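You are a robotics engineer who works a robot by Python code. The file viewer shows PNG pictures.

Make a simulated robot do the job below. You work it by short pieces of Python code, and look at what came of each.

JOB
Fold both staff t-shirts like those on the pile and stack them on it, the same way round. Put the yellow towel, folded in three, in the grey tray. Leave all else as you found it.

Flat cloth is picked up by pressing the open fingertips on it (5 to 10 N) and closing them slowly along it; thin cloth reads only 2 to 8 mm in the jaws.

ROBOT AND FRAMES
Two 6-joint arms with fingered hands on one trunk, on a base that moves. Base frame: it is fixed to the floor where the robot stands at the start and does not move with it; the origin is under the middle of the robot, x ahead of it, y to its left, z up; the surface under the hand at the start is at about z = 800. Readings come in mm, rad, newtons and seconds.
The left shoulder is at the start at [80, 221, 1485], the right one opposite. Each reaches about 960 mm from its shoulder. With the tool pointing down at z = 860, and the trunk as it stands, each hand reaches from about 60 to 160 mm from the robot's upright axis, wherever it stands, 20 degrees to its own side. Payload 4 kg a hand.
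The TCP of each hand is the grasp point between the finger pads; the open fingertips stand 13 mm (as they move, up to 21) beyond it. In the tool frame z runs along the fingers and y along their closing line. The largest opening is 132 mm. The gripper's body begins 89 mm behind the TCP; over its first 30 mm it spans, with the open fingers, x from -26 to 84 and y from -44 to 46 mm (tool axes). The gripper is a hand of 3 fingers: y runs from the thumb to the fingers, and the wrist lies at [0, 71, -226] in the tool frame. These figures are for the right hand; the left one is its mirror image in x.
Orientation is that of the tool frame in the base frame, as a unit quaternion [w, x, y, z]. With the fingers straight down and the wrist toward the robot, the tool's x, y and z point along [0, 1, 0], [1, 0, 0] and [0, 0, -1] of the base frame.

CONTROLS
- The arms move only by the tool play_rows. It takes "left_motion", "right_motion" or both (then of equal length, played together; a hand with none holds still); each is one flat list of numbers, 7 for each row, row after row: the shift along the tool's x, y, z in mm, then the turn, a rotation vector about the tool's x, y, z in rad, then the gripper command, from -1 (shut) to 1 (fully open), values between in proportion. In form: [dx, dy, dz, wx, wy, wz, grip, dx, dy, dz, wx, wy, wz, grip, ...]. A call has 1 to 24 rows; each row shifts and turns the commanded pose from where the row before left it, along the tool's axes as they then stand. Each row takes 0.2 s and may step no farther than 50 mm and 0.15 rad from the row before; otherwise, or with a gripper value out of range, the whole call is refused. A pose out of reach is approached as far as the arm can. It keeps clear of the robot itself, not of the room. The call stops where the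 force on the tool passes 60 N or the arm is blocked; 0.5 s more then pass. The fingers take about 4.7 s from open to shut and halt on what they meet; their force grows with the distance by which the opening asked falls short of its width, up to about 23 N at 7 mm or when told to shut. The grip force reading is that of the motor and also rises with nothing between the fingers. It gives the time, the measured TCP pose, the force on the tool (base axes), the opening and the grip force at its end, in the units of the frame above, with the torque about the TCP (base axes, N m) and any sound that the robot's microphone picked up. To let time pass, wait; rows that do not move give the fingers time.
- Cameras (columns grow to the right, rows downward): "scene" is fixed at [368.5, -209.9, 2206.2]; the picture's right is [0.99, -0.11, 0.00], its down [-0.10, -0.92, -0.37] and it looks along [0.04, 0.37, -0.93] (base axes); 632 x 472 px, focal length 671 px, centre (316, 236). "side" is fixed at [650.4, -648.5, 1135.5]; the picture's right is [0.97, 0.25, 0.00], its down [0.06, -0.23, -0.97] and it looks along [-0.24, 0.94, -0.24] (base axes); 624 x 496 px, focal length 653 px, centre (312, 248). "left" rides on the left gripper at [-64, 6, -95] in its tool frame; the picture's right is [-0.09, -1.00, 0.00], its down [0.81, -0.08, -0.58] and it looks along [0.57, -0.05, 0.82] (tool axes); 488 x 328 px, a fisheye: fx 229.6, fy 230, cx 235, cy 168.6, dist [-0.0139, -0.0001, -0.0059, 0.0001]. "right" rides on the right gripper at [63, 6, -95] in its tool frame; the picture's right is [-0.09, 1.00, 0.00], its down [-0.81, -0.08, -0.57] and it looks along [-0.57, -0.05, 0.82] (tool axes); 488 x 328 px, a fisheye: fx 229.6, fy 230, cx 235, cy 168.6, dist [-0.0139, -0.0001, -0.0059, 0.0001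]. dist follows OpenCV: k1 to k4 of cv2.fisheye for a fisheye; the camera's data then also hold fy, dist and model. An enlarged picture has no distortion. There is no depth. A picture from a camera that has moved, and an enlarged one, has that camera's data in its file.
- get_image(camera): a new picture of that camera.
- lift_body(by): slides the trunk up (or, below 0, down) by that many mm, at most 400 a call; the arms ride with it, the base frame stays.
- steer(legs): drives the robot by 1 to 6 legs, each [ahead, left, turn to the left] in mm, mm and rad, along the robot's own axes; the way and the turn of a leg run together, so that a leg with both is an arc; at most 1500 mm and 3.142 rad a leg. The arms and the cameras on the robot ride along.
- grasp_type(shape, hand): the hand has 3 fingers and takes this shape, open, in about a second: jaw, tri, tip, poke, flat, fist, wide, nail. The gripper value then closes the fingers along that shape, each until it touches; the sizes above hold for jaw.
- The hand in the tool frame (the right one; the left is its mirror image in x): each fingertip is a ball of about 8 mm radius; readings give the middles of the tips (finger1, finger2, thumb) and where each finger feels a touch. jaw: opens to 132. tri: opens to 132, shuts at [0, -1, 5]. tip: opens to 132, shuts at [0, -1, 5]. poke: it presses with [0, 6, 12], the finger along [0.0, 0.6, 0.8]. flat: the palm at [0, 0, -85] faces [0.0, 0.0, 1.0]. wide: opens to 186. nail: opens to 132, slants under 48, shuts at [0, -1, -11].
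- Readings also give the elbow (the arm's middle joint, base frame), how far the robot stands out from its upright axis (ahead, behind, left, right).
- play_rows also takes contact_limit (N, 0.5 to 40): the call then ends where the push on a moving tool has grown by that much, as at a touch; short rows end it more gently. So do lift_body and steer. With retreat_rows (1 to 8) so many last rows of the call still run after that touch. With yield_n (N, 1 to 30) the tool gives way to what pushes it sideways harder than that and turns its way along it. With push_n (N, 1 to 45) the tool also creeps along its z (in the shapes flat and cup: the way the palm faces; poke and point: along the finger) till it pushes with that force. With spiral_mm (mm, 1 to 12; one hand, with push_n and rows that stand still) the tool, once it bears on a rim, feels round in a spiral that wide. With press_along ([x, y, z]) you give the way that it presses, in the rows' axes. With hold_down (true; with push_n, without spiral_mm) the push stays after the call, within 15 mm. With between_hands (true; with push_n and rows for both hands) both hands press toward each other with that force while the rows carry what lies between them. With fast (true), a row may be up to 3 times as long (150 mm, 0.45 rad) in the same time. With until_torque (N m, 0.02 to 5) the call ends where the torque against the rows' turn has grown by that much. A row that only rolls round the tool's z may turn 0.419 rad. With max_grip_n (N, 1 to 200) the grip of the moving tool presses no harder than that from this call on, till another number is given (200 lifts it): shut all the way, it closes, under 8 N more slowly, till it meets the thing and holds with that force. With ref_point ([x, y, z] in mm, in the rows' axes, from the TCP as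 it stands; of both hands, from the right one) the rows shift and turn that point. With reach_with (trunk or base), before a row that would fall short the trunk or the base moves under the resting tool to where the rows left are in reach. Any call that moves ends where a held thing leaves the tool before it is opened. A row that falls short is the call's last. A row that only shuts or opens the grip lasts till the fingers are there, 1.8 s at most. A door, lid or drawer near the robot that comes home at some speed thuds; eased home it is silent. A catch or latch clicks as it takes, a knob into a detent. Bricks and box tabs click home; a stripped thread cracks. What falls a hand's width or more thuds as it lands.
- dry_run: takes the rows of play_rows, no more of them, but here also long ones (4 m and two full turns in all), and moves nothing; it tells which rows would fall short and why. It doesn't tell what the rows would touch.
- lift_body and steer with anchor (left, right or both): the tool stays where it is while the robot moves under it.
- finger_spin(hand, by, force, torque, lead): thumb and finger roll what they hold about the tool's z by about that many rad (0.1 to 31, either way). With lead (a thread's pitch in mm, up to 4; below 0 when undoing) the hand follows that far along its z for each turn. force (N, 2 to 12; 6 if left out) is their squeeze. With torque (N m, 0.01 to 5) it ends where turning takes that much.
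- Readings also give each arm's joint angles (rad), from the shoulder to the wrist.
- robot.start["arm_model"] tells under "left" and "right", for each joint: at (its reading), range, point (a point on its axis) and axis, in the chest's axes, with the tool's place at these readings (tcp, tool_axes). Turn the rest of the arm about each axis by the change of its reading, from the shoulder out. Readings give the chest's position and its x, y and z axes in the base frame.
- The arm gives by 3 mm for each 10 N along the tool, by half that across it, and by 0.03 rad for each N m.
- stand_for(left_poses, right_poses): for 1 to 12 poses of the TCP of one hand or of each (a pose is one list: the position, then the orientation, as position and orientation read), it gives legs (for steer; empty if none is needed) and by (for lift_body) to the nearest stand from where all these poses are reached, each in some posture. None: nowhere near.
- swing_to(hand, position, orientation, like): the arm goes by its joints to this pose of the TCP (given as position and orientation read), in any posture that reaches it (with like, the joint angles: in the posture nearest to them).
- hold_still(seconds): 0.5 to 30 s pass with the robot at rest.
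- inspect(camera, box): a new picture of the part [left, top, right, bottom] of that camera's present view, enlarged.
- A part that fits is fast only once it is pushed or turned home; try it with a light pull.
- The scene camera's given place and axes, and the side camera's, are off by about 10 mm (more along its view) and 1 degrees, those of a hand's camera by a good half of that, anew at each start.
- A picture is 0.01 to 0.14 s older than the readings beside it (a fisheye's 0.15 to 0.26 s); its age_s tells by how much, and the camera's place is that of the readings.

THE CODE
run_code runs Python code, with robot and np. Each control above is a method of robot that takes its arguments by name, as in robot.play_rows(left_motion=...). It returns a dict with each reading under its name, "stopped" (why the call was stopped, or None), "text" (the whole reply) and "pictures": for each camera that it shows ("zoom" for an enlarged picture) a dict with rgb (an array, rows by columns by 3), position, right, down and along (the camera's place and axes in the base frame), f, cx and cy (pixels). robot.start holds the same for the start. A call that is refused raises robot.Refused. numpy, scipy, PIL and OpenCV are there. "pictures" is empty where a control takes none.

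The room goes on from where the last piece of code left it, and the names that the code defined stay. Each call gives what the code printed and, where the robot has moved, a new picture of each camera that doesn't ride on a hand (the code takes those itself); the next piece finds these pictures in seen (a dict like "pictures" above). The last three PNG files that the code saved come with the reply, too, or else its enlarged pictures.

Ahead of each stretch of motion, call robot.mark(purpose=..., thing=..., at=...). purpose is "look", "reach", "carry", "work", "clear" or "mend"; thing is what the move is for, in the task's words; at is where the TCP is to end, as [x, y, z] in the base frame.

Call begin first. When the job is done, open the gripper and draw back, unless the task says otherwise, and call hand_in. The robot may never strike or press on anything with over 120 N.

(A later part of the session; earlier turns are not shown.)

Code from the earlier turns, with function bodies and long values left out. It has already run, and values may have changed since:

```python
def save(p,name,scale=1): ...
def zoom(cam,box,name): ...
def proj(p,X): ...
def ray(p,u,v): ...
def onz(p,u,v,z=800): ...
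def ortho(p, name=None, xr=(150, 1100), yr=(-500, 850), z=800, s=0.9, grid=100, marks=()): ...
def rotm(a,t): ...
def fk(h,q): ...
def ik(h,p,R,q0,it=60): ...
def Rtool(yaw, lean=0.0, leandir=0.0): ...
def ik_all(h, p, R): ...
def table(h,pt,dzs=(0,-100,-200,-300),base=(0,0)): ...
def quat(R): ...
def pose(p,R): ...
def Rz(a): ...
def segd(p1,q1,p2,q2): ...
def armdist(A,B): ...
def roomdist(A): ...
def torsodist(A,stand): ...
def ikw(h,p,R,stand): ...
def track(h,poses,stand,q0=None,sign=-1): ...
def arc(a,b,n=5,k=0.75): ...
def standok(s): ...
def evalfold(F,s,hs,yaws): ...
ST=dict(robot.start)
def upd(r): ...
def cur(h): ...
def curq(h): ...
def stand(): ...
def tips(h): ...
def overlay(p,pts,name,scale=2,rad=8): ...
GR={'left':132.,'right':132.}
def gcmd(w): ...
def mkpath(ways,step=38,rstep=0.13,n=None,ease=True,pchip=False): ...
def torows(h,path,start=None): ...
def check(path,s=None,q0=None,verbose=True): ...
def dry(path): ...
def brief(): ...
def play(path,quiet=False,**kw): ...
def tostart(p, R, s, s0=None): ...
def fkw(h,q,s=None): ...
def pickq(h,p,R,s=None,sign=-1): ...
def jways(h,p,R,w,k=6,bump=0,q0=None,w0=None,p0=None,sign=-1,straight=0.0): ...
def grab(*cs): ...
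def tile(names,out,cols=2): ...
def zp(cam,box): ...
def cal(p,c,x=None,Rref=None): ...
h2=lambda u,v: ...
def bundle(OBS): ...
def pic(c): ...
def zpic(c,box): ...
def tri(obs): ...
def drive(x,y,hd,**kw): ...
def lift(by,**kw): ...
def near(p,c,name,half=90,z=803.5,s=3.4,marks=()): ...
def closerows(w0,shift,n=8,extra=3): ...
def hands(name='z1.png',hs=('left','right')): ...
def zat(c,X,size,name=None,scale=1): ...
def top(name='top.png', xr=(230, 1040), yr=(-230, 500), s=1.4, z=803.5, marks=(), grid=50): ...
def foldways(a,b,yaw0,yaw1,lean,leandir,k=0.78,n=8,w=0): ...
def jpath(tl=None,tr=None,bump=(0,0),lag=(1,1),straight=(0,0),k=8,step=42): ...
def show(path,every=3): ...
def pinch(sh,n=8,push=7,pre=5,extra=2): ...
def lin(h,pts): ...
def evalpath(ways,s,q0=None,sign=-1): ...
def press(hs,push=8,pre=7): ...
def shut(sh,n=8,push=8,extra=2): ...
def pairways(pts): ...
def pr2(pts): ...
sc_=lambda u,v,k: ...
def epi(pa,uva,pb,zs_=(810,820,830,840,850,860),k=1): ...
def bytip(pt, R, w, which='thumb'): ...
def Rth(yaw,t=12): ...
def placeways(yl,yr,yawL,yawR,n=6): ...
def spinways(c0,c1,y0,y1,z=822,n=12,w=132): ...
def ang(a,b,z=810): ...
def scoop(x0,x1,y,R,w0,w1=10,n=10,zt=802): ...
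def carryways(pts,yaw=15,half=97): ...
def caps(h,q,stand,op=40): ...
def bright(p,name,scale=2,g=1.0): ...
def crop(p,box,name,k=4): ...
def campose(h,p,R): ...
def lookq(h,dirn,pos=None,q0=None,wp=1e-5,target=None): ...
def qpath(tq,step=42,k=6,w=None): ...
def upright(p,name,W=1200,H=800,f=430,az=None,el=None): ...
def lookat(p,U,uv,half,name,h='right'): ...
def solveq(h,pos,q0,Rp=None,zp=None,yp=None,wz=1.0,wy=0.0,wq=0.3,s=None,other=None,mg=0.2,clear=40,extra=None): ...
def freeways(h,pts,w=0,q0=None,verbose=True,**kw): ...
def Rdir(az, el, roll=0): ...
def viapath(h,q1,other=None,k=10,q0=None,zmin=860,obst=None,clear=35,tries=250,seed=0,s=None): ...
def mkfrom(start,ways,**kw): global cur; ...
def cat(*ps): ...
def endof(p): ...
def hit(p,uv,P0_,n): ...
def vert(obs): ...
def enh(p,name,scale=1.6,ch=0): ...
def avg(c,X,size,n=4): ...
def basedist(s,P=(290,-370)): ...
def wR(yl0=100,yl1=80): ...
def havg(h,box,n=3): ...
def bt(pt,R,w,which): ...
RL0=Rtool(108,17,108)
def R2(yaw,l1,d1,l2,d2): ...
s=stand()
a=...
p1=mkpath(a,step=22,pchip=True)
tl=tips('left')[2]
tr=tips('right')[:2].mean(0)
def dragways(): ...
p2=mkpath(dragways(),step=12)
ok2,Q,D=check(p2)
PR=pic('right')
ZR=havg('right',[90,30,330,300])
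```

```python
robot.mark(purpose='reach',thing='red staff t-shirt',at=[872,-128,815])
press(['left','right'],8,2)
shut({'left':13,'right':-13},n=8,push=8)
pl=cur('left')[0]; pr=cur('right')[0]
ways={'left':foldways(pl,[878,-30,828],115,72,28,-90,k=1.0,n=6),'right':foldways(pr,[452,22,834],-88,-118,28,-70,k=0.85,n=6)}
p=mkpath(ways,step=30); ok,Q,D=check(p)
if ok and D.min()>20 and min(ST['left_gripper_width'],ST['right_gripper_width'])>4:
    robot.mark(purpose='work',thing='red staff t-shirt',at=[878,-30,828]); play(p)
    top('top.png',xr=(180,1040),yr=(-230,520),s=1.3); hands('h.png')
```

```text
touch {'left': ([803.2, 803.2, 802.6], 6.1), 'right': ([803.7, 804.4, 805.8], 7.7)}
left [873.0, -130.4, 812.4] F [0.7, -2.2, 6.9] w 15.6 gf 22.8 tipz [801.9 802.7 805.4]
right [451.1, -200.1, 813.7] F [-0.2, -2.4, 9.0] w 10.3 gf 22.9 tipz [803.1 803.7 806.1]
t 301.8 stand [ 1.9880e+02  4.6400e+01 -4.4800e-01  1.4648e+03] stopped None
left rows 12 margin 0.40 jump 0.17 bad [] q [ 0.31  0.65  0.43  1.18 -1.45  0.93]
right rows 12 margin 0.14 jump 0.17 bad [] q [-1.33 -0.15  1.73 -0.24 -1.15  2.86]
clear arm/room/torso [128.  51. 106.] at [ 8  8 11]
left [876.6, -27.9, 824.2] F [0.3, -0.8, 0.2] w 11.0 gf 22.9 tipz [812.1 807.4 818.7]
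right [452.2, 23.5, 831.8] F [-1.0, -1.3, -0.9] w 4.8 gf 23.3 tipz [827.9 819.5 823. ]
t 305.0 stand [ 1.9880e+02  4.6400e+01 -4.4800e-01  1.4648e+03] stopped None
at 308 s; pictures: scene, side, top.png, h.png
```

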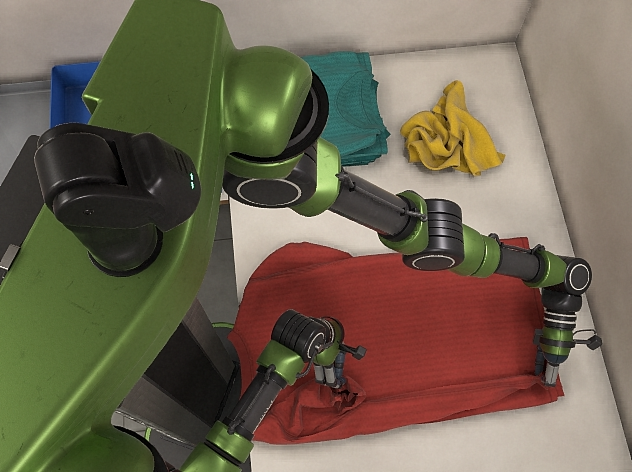

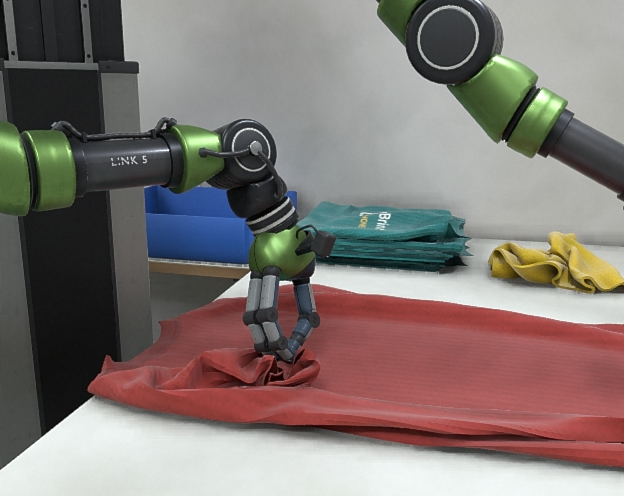

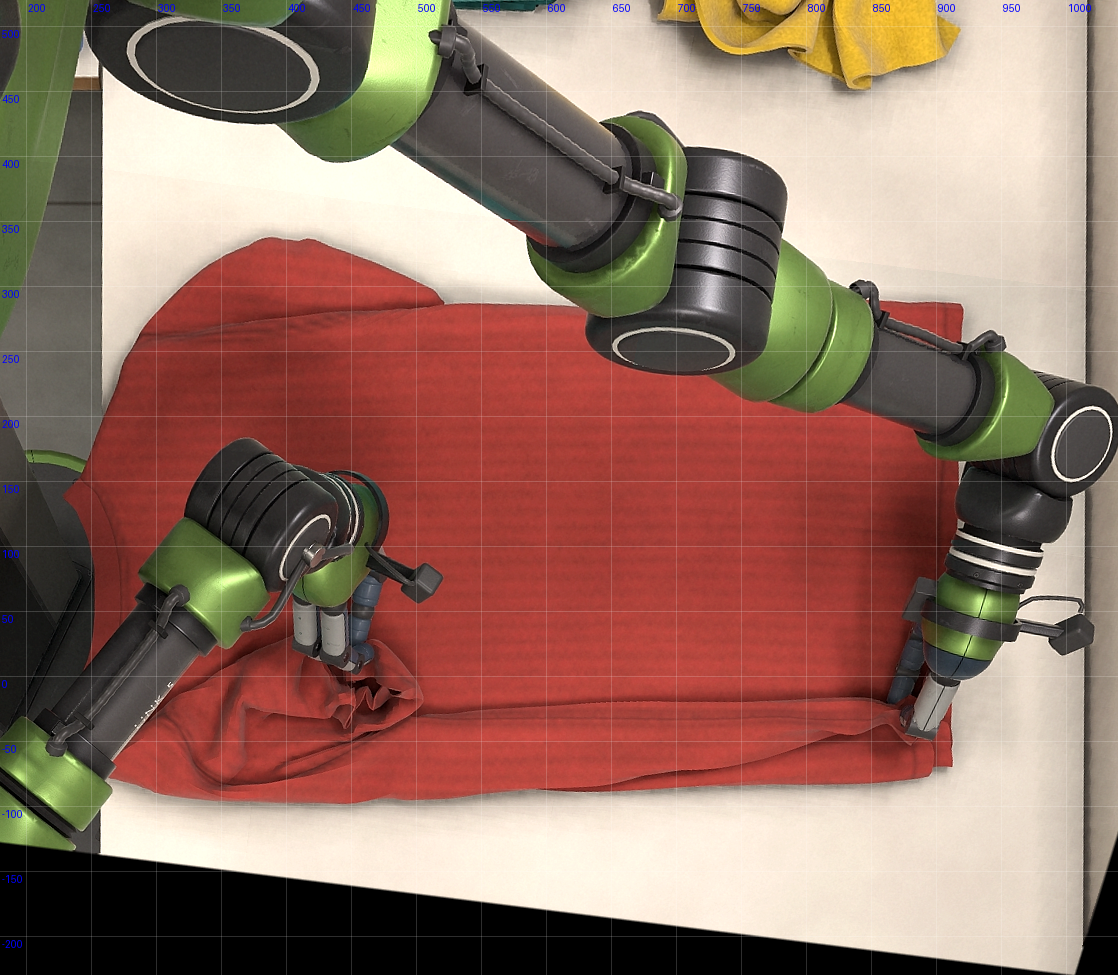

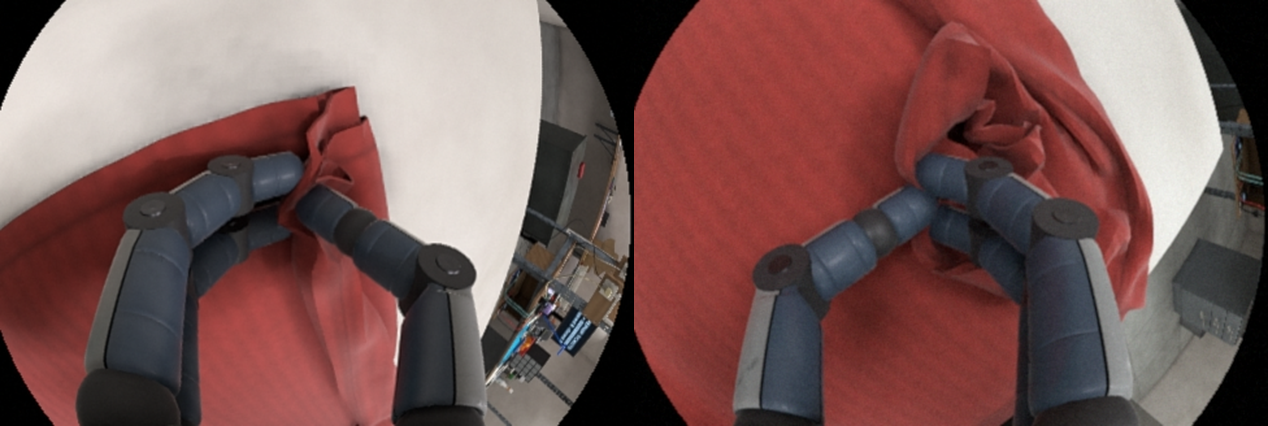

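```python
save(zpic('side',[70,320,340,440]),'a.png',1.7); save(zpic('side',[330,380,624,490]),'b.png',1.7)
z=zat('scene',[390,-20,815],330,'c.png',1.8)
```

```text
at 308 s; pictures: a.png, b.png, c.png
```

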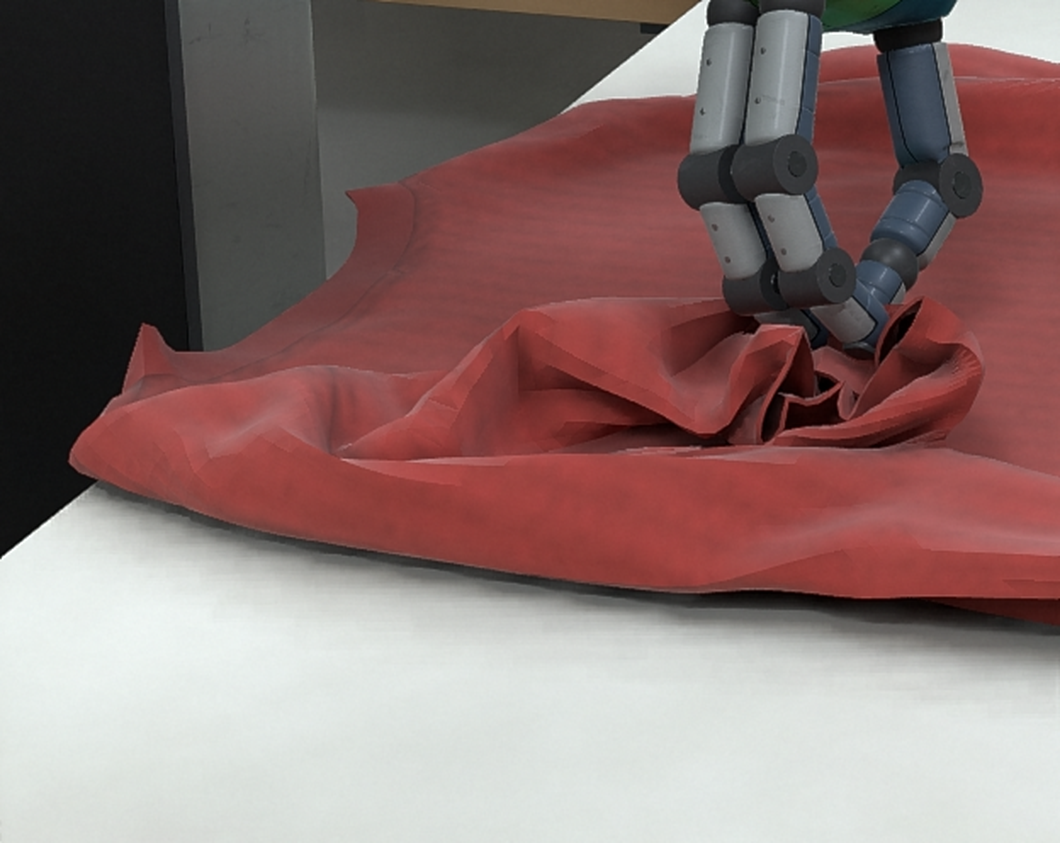

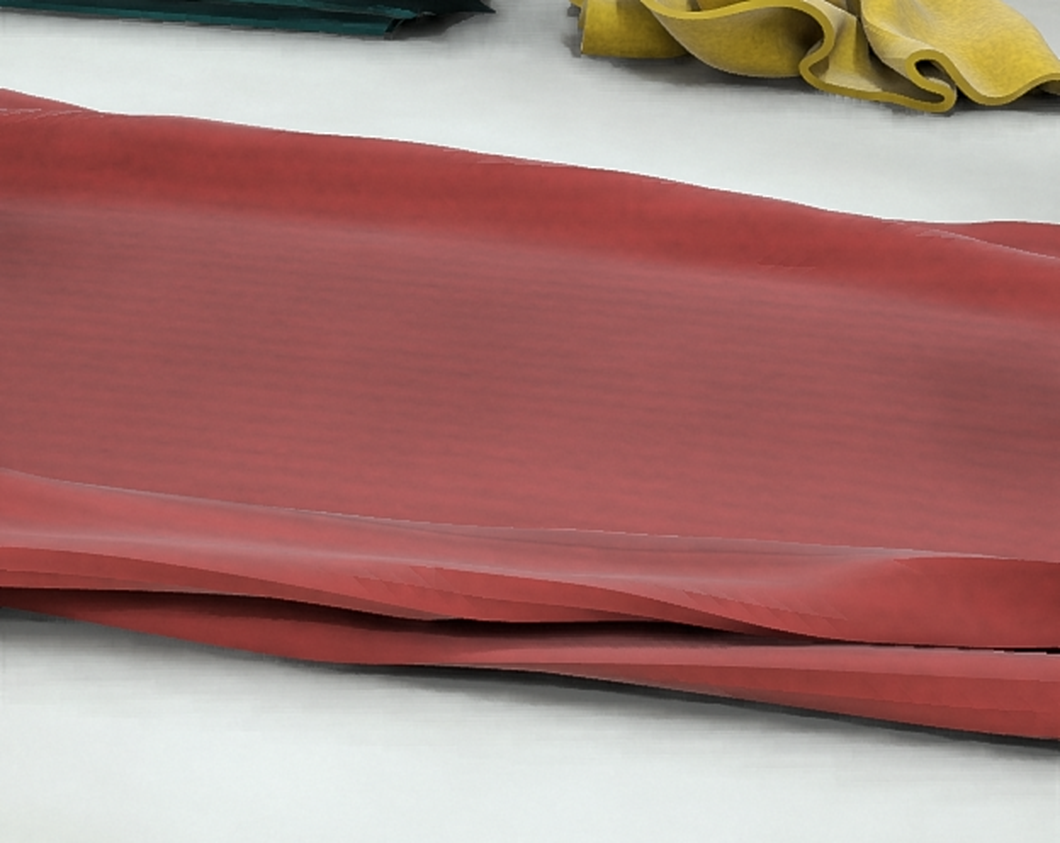

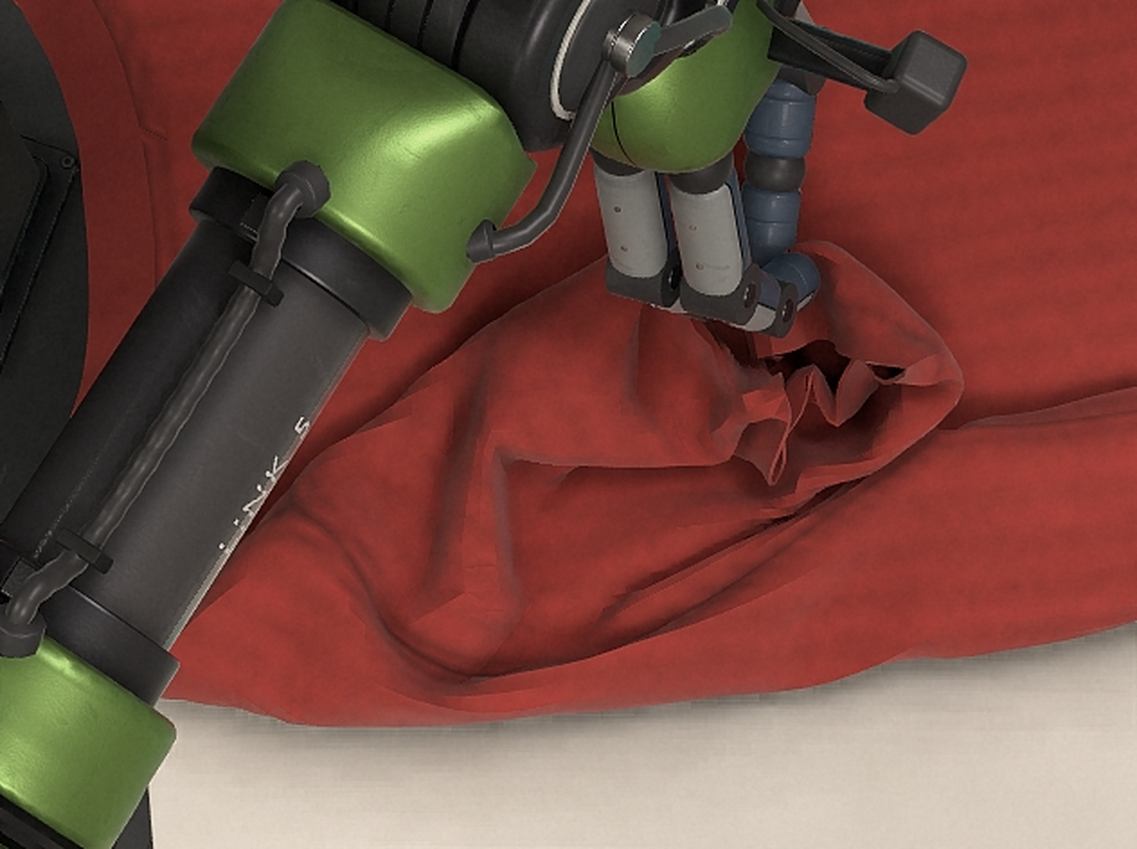

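```python
ways={'right':[([448,40,852],Rtool(-114,28,-75),0),([444,58,848],Rtool(-110,28,-80),0),([442,64,830],Rtool(-108,26,-85),0)],
      'left':[([877,-30,828],Rtool(76,26,-90),0),([877,-32,827],Rtool(80,24,-90),0),([877,-33,825],Rtool(84,22,-90),0)]}
p=mkpath(ways,step=20); ok,Q,D=check(p)
if ok and D.min()>20:
    robot.mark(purpose='work',thing='red staff t-shirt',at=[442,64,830]); play(p)
    top('top.png',xr=(180,1040),yr=(-230,400),s=1.4); save(zpic('side',[70,320,400,450]),'a.png',1.7)
    z=zat('scene',[870,-30,815],200,'c.png',1.4)
```

```text
left rows 5 margin 0.42 jump 0.10 bad [] q [ 0.27  0.52  0.7   1.13 -1.32  1.26]
right rows 5 margin 0.16 jump 0.07 bad [] q [-1.33 -0.02  1.62 -0.04 -1.28  2.71]
clear arm/room/torso [103.  51. 102.] at [4 4 2]
left [877.6, -32.6, 825.1] F [-0.6, -0.6, 0.9] w 11.0 gf 23.3 tipz [810.9 809.9 819.2]
right [441.3, 64.0, 830.3] F [-1.3, -1.1, -1.3] w 4.8 gf 22.9 tipz [824.8 820.9 821.1]
t 309.6 stand [ 1.9880e+02  4.6400e+01 -4.4800e-01  1.4648e+03] stopped None
at 310 s; pictures: scene, side, top.png, a.png, c.png
```

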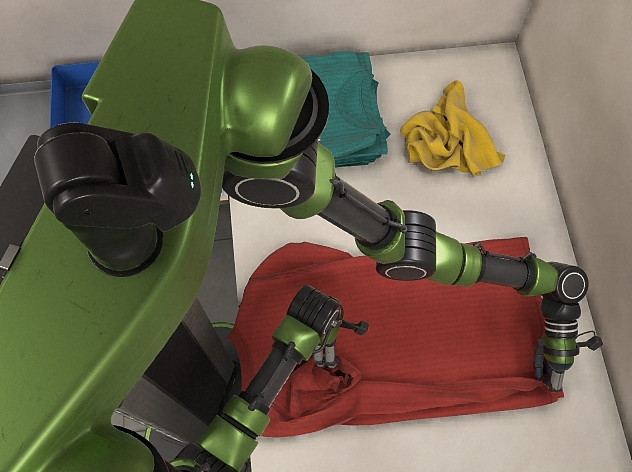

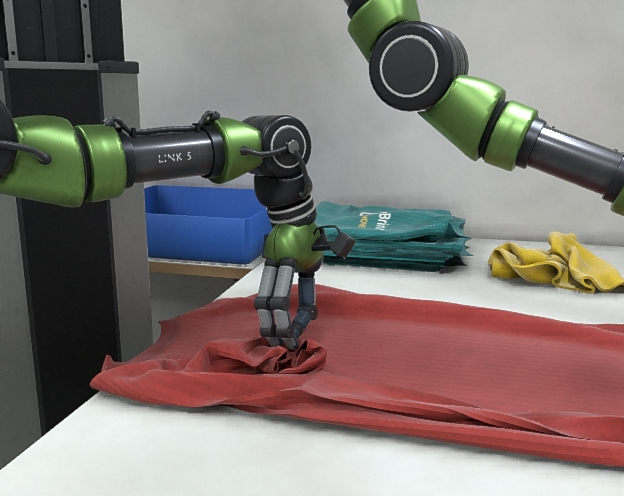

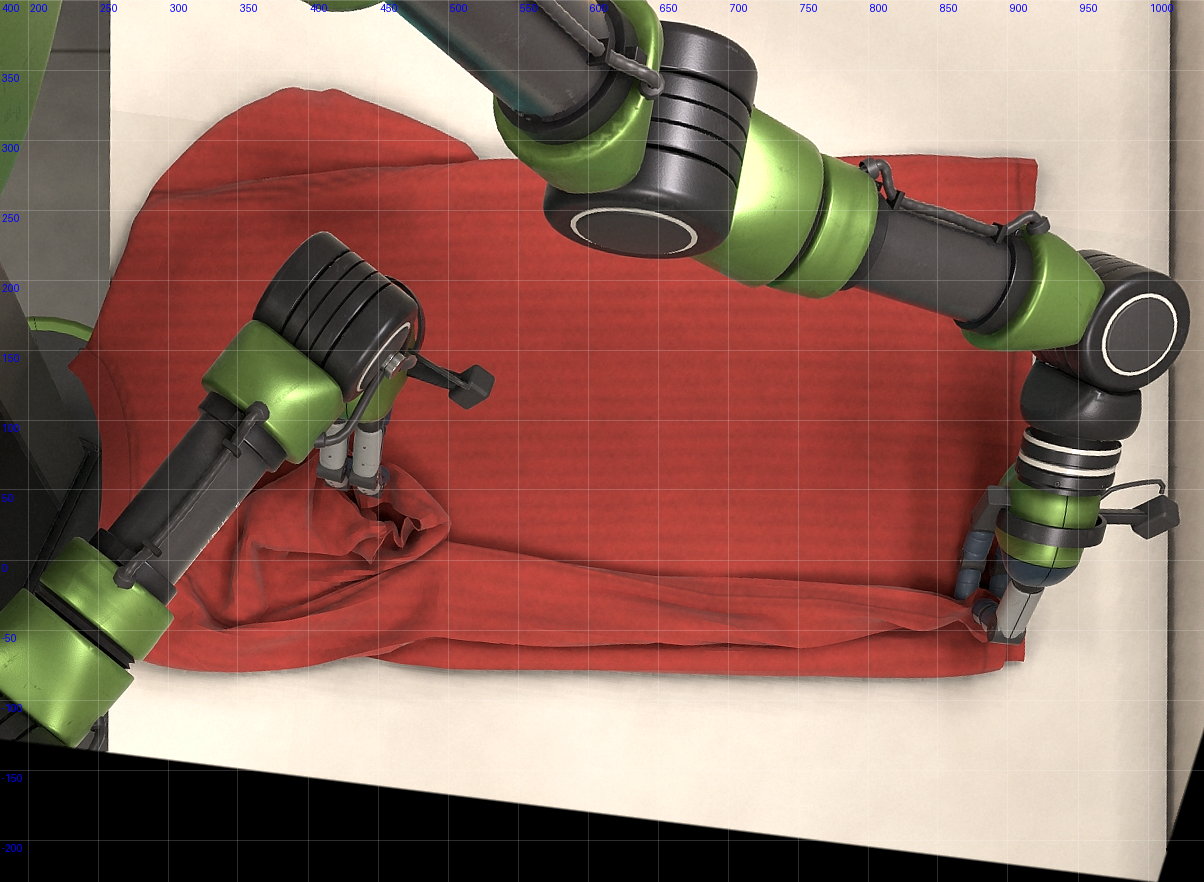

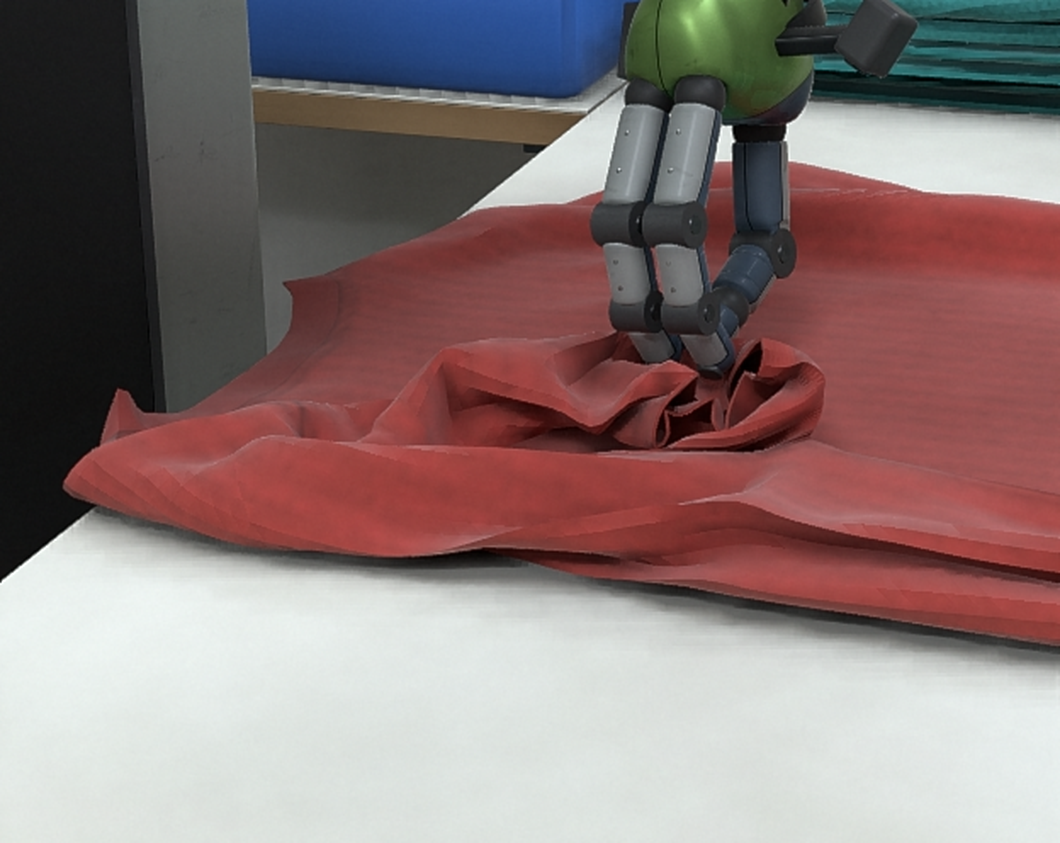

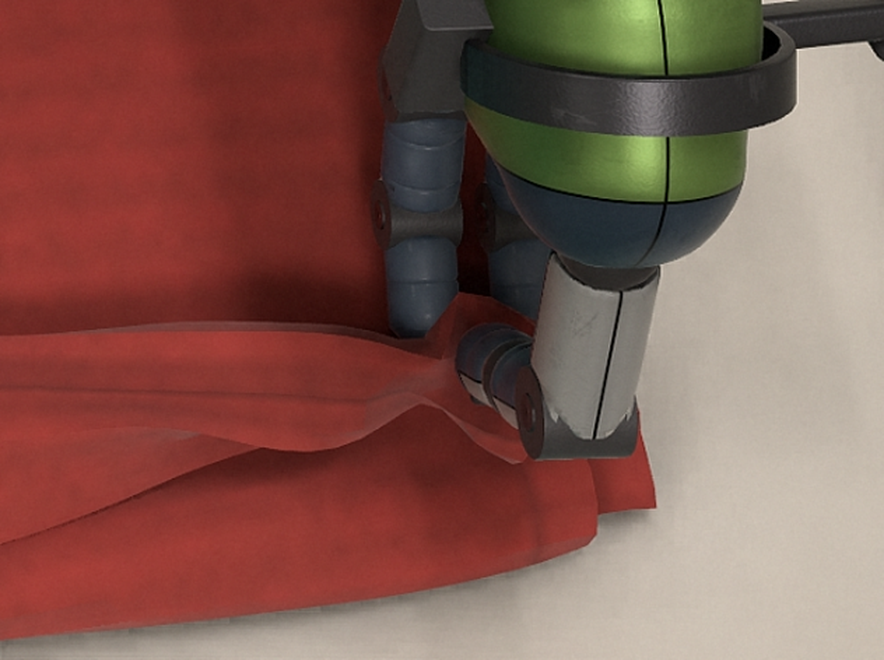

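```python
Lw=[bt([877,-46,824],Rtool(86,14,-90),22,'thumb'),bt([858,-62,842],Rtool(90,0,90),36,'thumb'),bt([812,-78,832],Rtool(94,10,90),44,'thumb'),bt([803,-74,815],Rtool(94,14,90),46,'thumb'),
    bt([798,-35,812],Rtool(94,14,90),46,'thumb'),bt([790,10,811],Rtool(94,14,90),46,'thumb'),bt([785,42,812],Rtool(94,14,90),46,'thumb'),bt([780,60,870],Rtool(94,10,90),46,'thumb')]
Rw=[bt([440,52,828],Rtool(-104,16,-85),22,'f'),bt([438,25,856],Rtool(-98,2,-85),36,'f'),bt([434,-20,842],Rtool(-94,8,90),44,'f'),bt([432,-24,818],Rtool(-92,12,90),46,'f'),
    bt([426,35,815],Rtool(-90,12,90),46,'f'),bt([412,100,814],Rtool(-88,12,90),46,'f'),bt([398,158,814],Rtool(-86,12,90),46,'f'),bt([400,170,875],Rtool(-86,12,70),46,'f')]
p=mkpath({'left':Lw,'right':Rw},step=24,pchip=True,ease=False); ok,Q,D=check(p)
```

```text
left rows 17 margin 0.42 jump 0.18 bad [] q [ 0.23  0.1   1.66  0.5  -1.58  1.91]
right rows 17 margin 0.39 jump 0.18 bad [] q [-1.35 -0.1   1.81  0.59 -1.03  2.25]
clear arm/room/torso [-16.  50. 102.] at [16  0 16]
at 310 s; pictures: none, as the robot has not moved
```

```python
def perrow(path,Q,s=None):
    s=s or stand(); N=len(Q['left'])
    return [round(armdist(*[caps(h,Q[h][i],s,path[h][i][2] if h in path else GR[h]) for h in ('left','right')])) for i in range(N)]
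Lw=[bt([877,-46,824],Rtool(86,14,-90),22,'thumb'),bt([858,-62,842],Rtool(88,0,90),36,'thumb'),bt([822,-78,832],Rtool(88,10,90),44,'thumb'),bt([812,-74,815],Rtool(88,14,90),46,'thumb'),
    bt([812,-38,812],Rtool(86,14,90),46,'thumb'),bt([814,2,811],Rtool(84,14,90),46,'thumb'),bt([818,38,812],Rtool(82,14,90),46,'thumb'),bt([850,55,865],Rtool(80,10,90),46,'thumb')]
Rw=[bt([440,52,828],Rtool(-104,16,-85),22,'f'),bt([438,25,856],Rtool(-98,2,-85),36,'f'),bt([434,-20,842],Rtool(-94,8,90),44,'f'),bt([432,-24,818],Rtool(-92,12,90),46,'f'),
    bt([426,35,815],Rtool(-92,12,90),46,'f'),bt([412,98,814],Rtool(-92,14,85),46,'f'),bt([396,152,814],Rtool(-92,16,80),46,'f'),bt([392,152,872],Rtool(-92,20,70),46,'f')]
p=mkpath({'left':Lw,'right':Rw},step=24,pchip=True,ease=False); ok,Q,D=check(p); print(perrow(p,Q))
if ok and D.min()>25:
    robot.mark(purpose='work',thing='red staff t-shirt',at=[850,85,885]); play(p)
    top('top.png',xr=(180,1040),yr=(-230,400),s=1.4); save(zpic('side',[70,300,400,450]),'a.png',1.7); hands('h.png')
```

```text
left rows 17 margin 0.35 jump 0.16 bad [] q [ 0.26  0.36  1.28  0.53 -1.66  1.64]
right rows 17 margin 0.39 jump 0.20 bad [] q [-1.32 -0.23  1.89  0.7  -0.84  2.18]
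clear arm/room/torso [ 80.  50. 107.] at [13  0 16]
[93, 89, 84, 91, 110, 128, 138, 126, 110, 101, 94, 88, 81, 80, 87, 89, 87]
left [854.5, 85.3, 883.2] F [0.2, -0.5, 0.1] w 45.9 gf 0.0 tipz [875.1 876.1 866.2]
right [391.8, 178.7, 894.6] F [0.2, 1.7, -0.2] w 46.2 gf 0.1 tipz [872.7 870.8 892.6]
t 313.7 stand [ 1.9880e+02  4.6400e+01 -4.4800e-01  1.4647e+03] stopped None
at 314 s; pictures: scene, side, top.png, a.png, h.png
```

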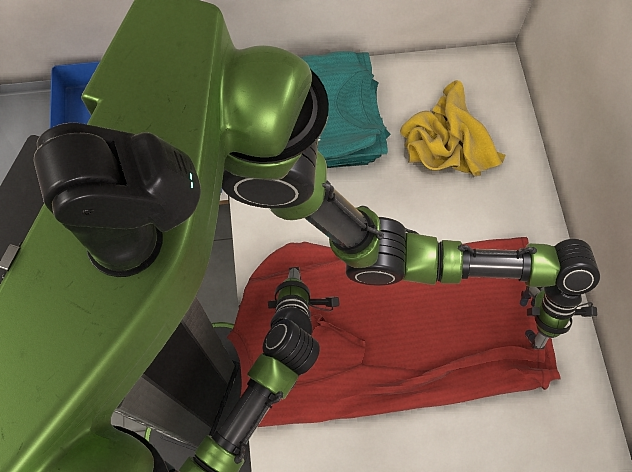

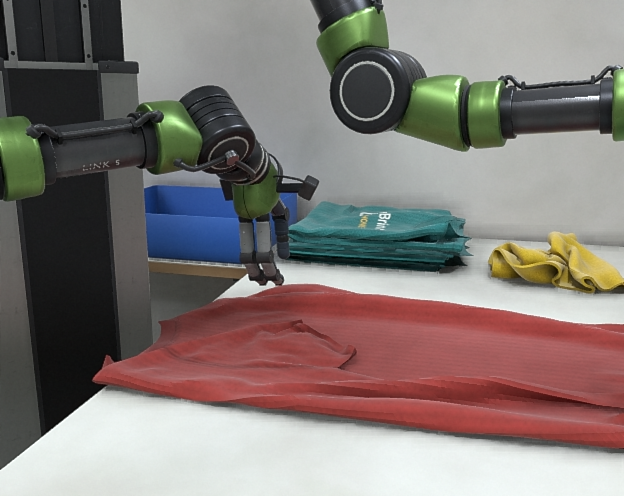

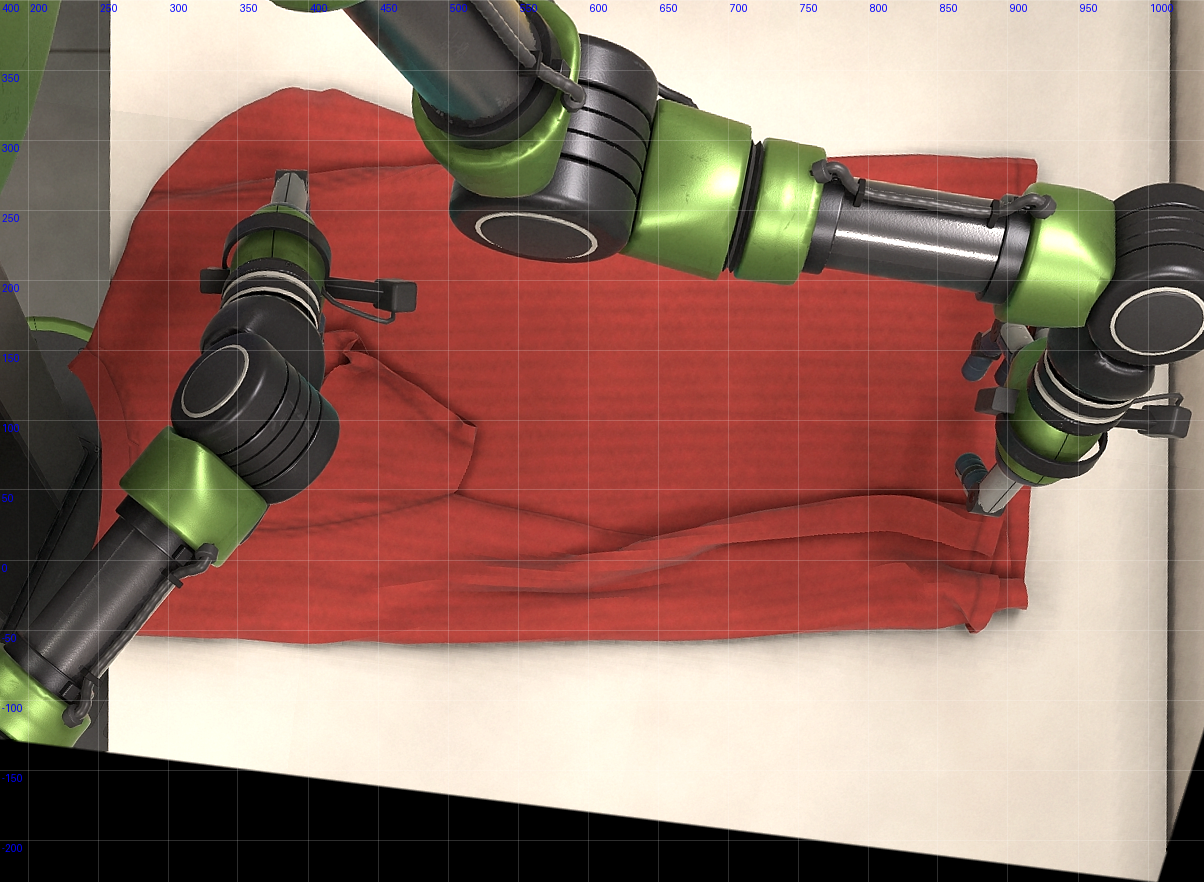

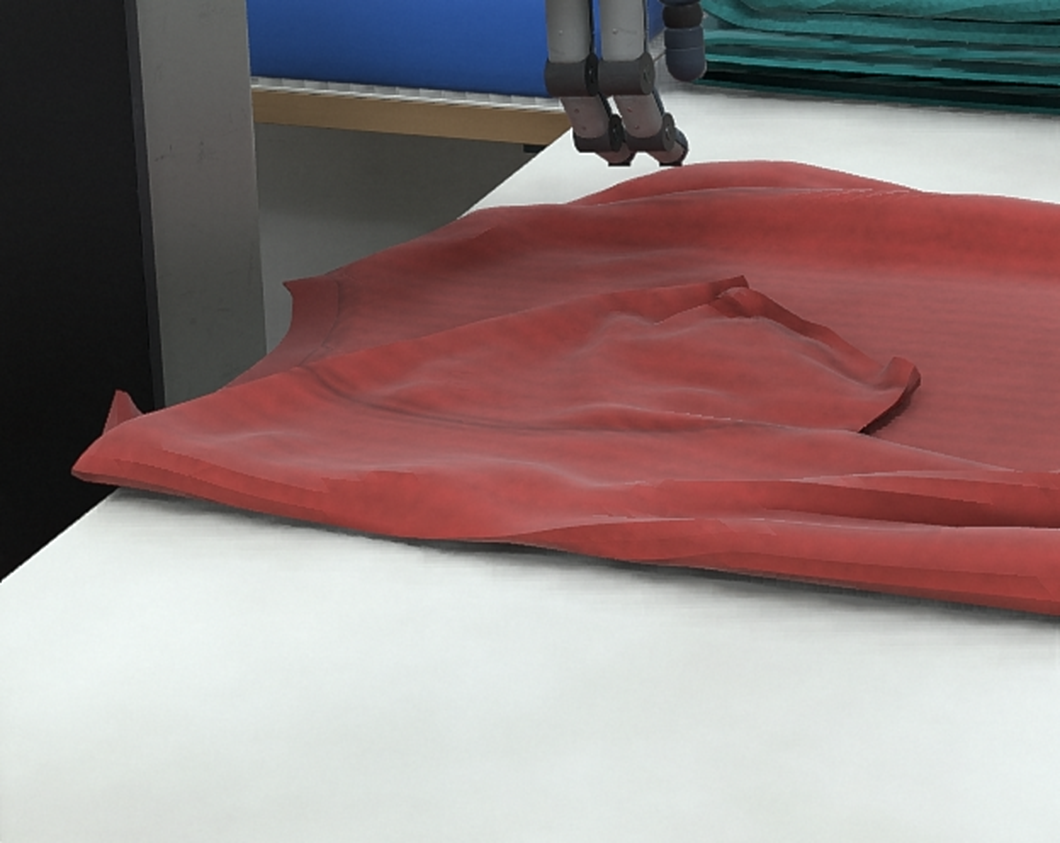

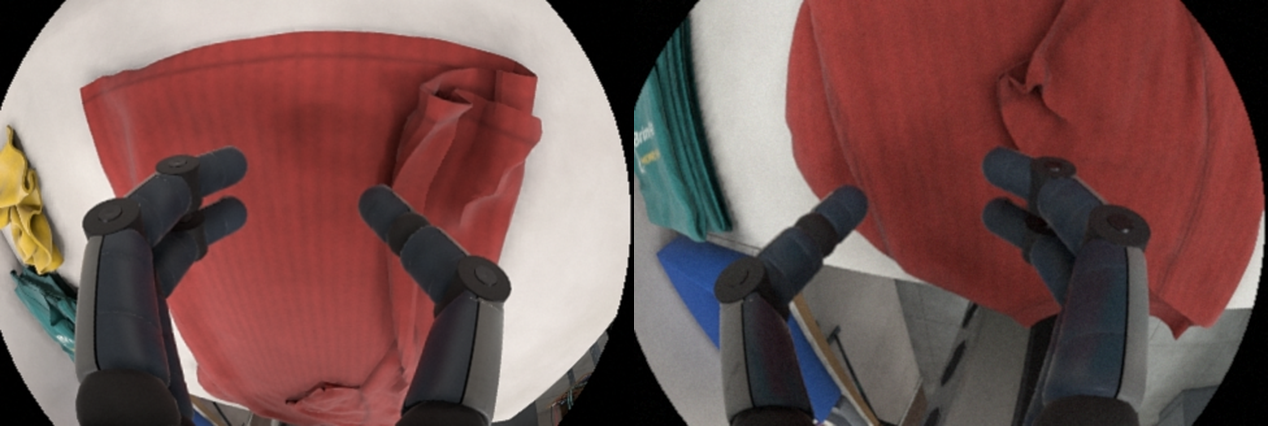

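```python
WL={'right':[([897,258,815],Rtool(-112),24)]+foldways([893,248,815],[895,180,828],-112,-80,25,90,k=1.0,n=6)+[bt([850,235,814],Rtool(-90,14,-90),46,'thumb'),bt([850,150,812],Rtool(-86,14,-90),46,'thumb')],
    'left':[([400,326,818],Rtool(90),26)]+foldways([400,316,815],[400,112,832],90,95,28,80,k=0.9,n=6)+[bt([410,200,818],Rtool(92,12,-90),46,'f'),bt([400,15,816],Rtool(92,16,-80),46,'f')]}
res=[]
for bx in (190,205,220):
  for by in (50,75,100,125):
    for hd in (20,26,32):
      for cz in (1465,):
        s=(bx,by,np.radians(hd),cz)
        if not standok(s): continue
        e=evalpath(WL,s)
        if e: res.append((round(min(e[0]*200,e[1].min()),1),(bx,by,hd,cz),round(e[0],2),np.round(e[1]).tolist()))
res.sort(reverse=True)
for r in res[:8]: print(r)
```

```text
(np.float64(34.0), (205, 125, 32, 1465), np.float64(0.36), [85.0, 34.0, 81.0])
(np.float64(34.0), (205, 100, 32, 1465), np.float64(0.3), [97.0, 34.0, 90.0])
(np.float64(34.0), (205, 75, 32, 1465), np.float64(0.24), [110.0, 34.0, 99.0])
(np.float64(34.0), (205, 50, 32, 1465), np.float64(0.18), [123.0, 34.0, 107.0])
(np.float64(34.0), (190, 125, 32, 1465), np.float64(0.29), [89.0, 34.0, 87.0])
(np.float64(34.0), (190, 100, 32, 1465), np.float64(0.26), [100.0, 34.0, 96.0])
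(np.float64(34.0), (190, 75, 32, 1465), np.float64(0.21), [113.0, 34.0, 104.0])
(np.float64(33.9), (220, 125, 26, 1465), np.float64(0.36), [94.0, 34.0, 82.0])
at 314 s; pictures: none, as the robot has not moved
```

```python
SL=(205,105,np.radians(30),1465)
tl=tostart([405,322,912],Rtool(92,10,30),SL); tr=tostart([845,255,915],Rtool(-105,6,30),SL)
print(np.round(tl[0]),np.round(tr[0]))
p=jpath(tl+(26,),tr+(24,),bump=(15,25),lag=(1.5,1),step=44); ok,Q,D=check(p); print(perrow(p,Q))
print([np.round(a[0]).tolist() for a in p['left'][::3]]); print([np.round(a[0]).tolist() for a in p['right'][::3]])
s0=np.array(stand())
for t in np.linspace(0,1,8):
    s_=tuple(s0+(np.array(SL)-s0)*t); A=[caps(h,Q[h][-1],s_) for h in ('left','right')]
    print(np.round(A[0][4][1]),np.round(A[1][4][1]),round(roomdist(A[0])),round(roomdist(A[1])))
```

```text
[491.   4. 912.] [ 684. -398.  915.]
left rows 18 margin 0.29 jump 0.06 bad [] q [-0.34 -0.46  2.22  0.64 -1.69  1.47]
right rows 18 margin 0.60 jump 0.09 bad [] q [ 0.04  0.26  1.47  0.54 -1.18  2.22]
clear arm/room/torso [  7.  77. 107.] at [ 8  0 15]
[74, 46, 23, 22, 38, 44, 52, 35, 7, 11, 41, 78, 113, 157, 205, 226, 224, 224]
[[852.0, 84.0, 886.0], [820.0, 62.0, 889.0], [763.0, 29.0, 884.0], [691.0, 3.0, 881.0], [610.0, -9.0, 887.0], [526.0, -3.0, 903.0]]
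[[410.0, 172.0, 898.0], [516.0, 115.0, 910.0], [606.0, 23.0, 916.0], [668.0, -90.0, 920.0], [698.0, -215.0, 921.0], [694.0, -343.0, 918.0]]
[514.  21. 914.] [ 658. -407.  913.] 193 197
[515.  73. 914.] [ 717. -330.  913.] 193 198
[511. 125. 914.] [ 766. -247.  913.] 193 183
[500. 175. 914.] [ 804. -157.  913.] 193 140
[484. 224. 914.] [831. -63. 913.] 193 109
[462. 270. 914.] [846.  34. 913.] 193 92
[435. 312. 915.] [848. 131. 913.] 193 88
[404. 351. 915.] [838. 229. 913.] 193 97
at 314 s; pictures: none, as the robot has not moved
```

```python
best=None
for lg in ((2,1),(2,0.7),(2.6,0.7),(1.6,0.6)):
  for st in ((0,0.5),(0,1),(0.5,1)):
    p=jpath(tl+(26,),tr+(24,),bump=(20,20),lag=lg,straight=st,step=44); ok,Q,D=check(p,verbose=False)
    print(lg,st,ok,np.round(D),len(p['left']))
    sc=min(D[0],70)-2*len(p['left'])
    if ok and (best is None or sc>best[0]): best=(sc,p,D)
p=best[1]; ok,Q,D=check(p)
if D.min()>40:
    robot.mark(purpose='reach',thing='red staff t-shirt',at=[405,322,912]); play(p,quiet=True); drive(*SL[:3])
    top('top.png',xr=(180,1040),yr=(-130,500),s=1.4)
    PL=pic('left'); PR=pic('right'); near(PL,[410,290],'c.png',half=120,z=812,s=2.6); near(PR,[850,240],'d.png',half=90,z=804); tile(['c.png','d.png'],'e.png')
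```

```text
(2, 1) (0, 0.5) True [ 57.  75. 107.] 17
(2, 1) (0, 1) True [ 82.  75. 107.] 17
(2, 1) (0.5, 1) True [ 82.  75. 103.] 17
(2, 0.7) (0, 0.5) True [ 62.  75. 107.] 19
(2, 0.7) (0, 1) True [ 84.  75. 107.] 18
(2, 0.7) (0.5, 1) True [ 84.  75. 103.] 18
(2.6, 0.7) (0, 0.5) True [ 65.  74. 107.] 19
(2.6, 0.7) (0, 1) True [ 85.  74. 107.] 19
(2.6, 0.7) (0.5, 1) True [ 85.  74. 103.] 19
(1.6, 0.6) (0, 0.5) True [ 60.  76. 107.] 19
(1.6, 0.6) (0, 1) True [ 83.  76. 107.] 18
(1.6, 0.6) (0.5, 1) True [ 82.  76. 103.] 18
left rows 17 margin 0.28 jump 0.09 bad [] q [-0.34 -0.46  2.22  0.64 -1.69  1.47]
right rows 17 margin 0.48 jump 0.12 bad [] q [ 0.04  0.26  1.47  0.54 -1.18  2.22]
clear arm/room/torso [ 82.  75. 107.] at [ 1  0 15]
left [399.5, 326.5, 911.7] F [0.1, -0.4, 0.3] w 26.3 gf 0.1 tipz [902.3 897.5 898.7]
right [839.4, 266.9, 913.6] F [-0.3, -0.8, -0.4] w 23.7 gf 0.1 tipz [899.9 898.6 903. ]
t 320.9 stand [2.0250e+02 1.0320e+02 5.4600e-01 1.4648e+03] stopped None
at 321 s; pictures: scene, side, top.png, e.png
```

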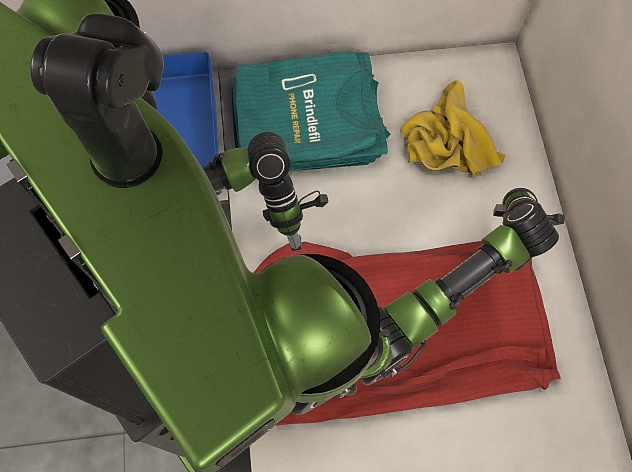

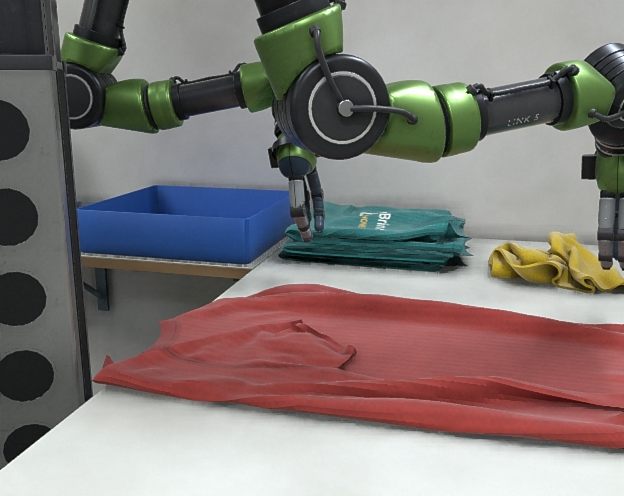

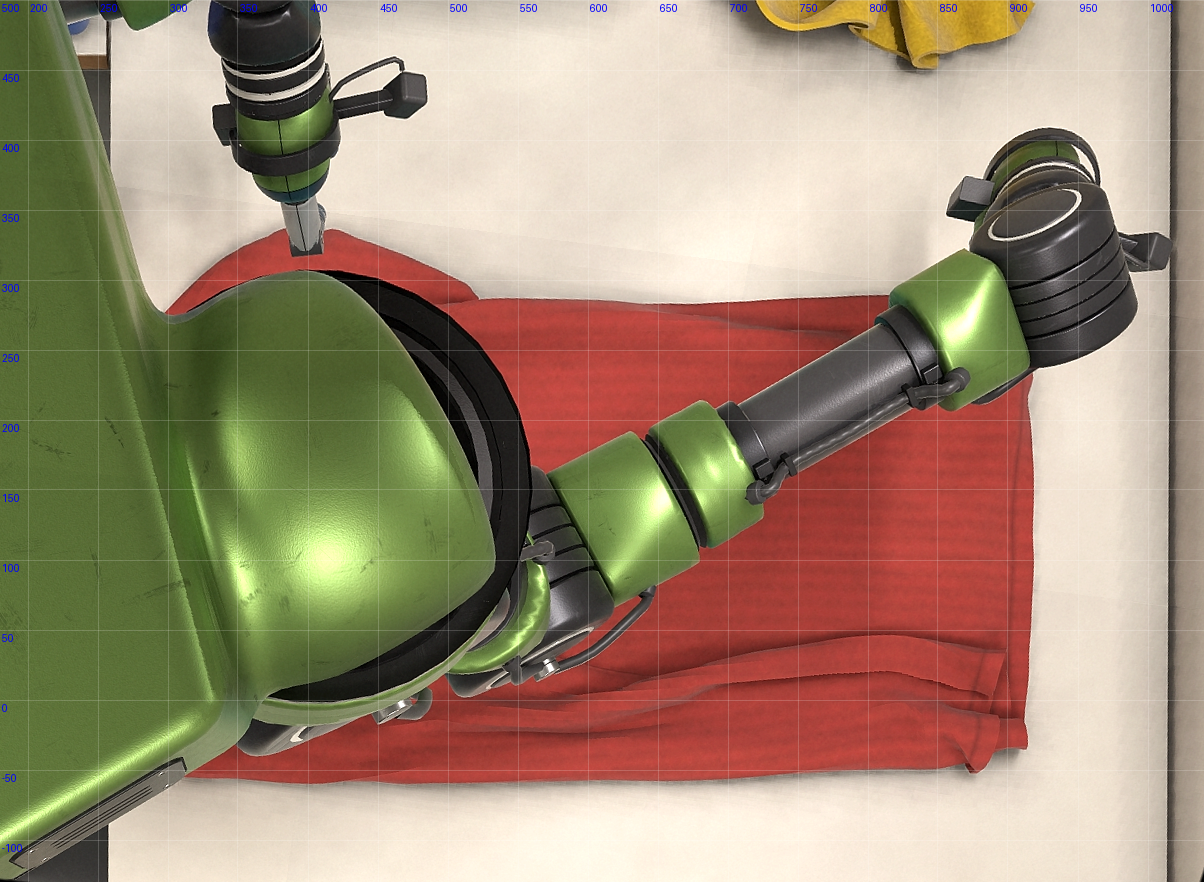

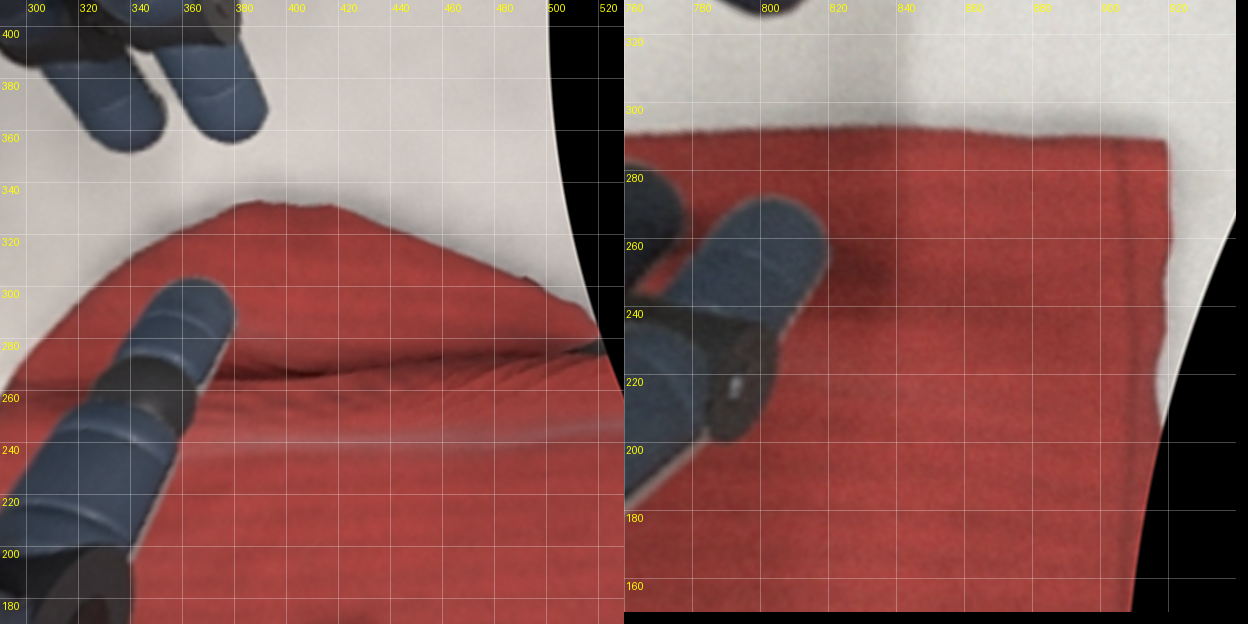

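```python
tL=np.array([401,319.5,821]); tR=np.array([899,260,820])
ways={'left':[(tL+[0,2,45],Rtool(91,5,30),26),(tL+[0,0,16],Rtool(90),26),(tL,Rtool(90),26)],'right':[(tR+[-18,2,48],Rtool(-108,3,30),23),(tR+[-2,0,16],Rtool(-110),22),(tR,Rtool(-110),22)]}
p=mkpath(ways,step=22,pchip=True); ok,Q,D=check(p)
if ok and D.min()>25:
    robot.mark(purpose='reach',thing='red staff t-shirt',at=tL.tolist()); play(p,quiet=True)
    press(['left','right'],7,5); print({h:np.round(tips(h)).tolist() for h in ways}); hands('h0.png')
    shut({'left':-10,'right':9},n=6,push=7); hands('h.png')
```

```text
left rows 7 margin 0.29 jump 0.07 bad [] q [-0.32 -0.33  1.86  0.68 -1.69  1.37]
right rows 7 margin 0.78 jump 0.14 bad [] q [ 0.09  0.53  0.81  0.61 -0.9   2.09]
clear arm/room/torso [227.  36. 110.] at [0 6 0]
touch {'left': ([804.1, 803.0, 806.0], 7.5), 'right': ([803.0, 803.1, 804.6], 7.9)}
{'left': [[413.0, 341.0, 812.0], [389.0, 339.0, 811.0], [401.0, 297.0, 814.0]], 'right': [[904.0, 238.0, 811.0], [882.0, 246.0, 811.0], [907.0, 279.0, 813.0]]}
left [400.8, 309.8, 813.5] F [-0.6, 2.4, 9.5] w 9.3 gf 22.9 tipz [802.6 802.7 806.4]
right [896.5, 253.0, 813.1] F [-1.2, 2.3, 7.4] w 10.8 gf 23.1 tipz [803.6 803.2 806.4]
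t 327.1 stand [2.0240e+02 1.0320e+02 5.4600e-01 1.4649e+03] stopped None
at 327 s; pictures: scene, side, h0.png, h.png
```

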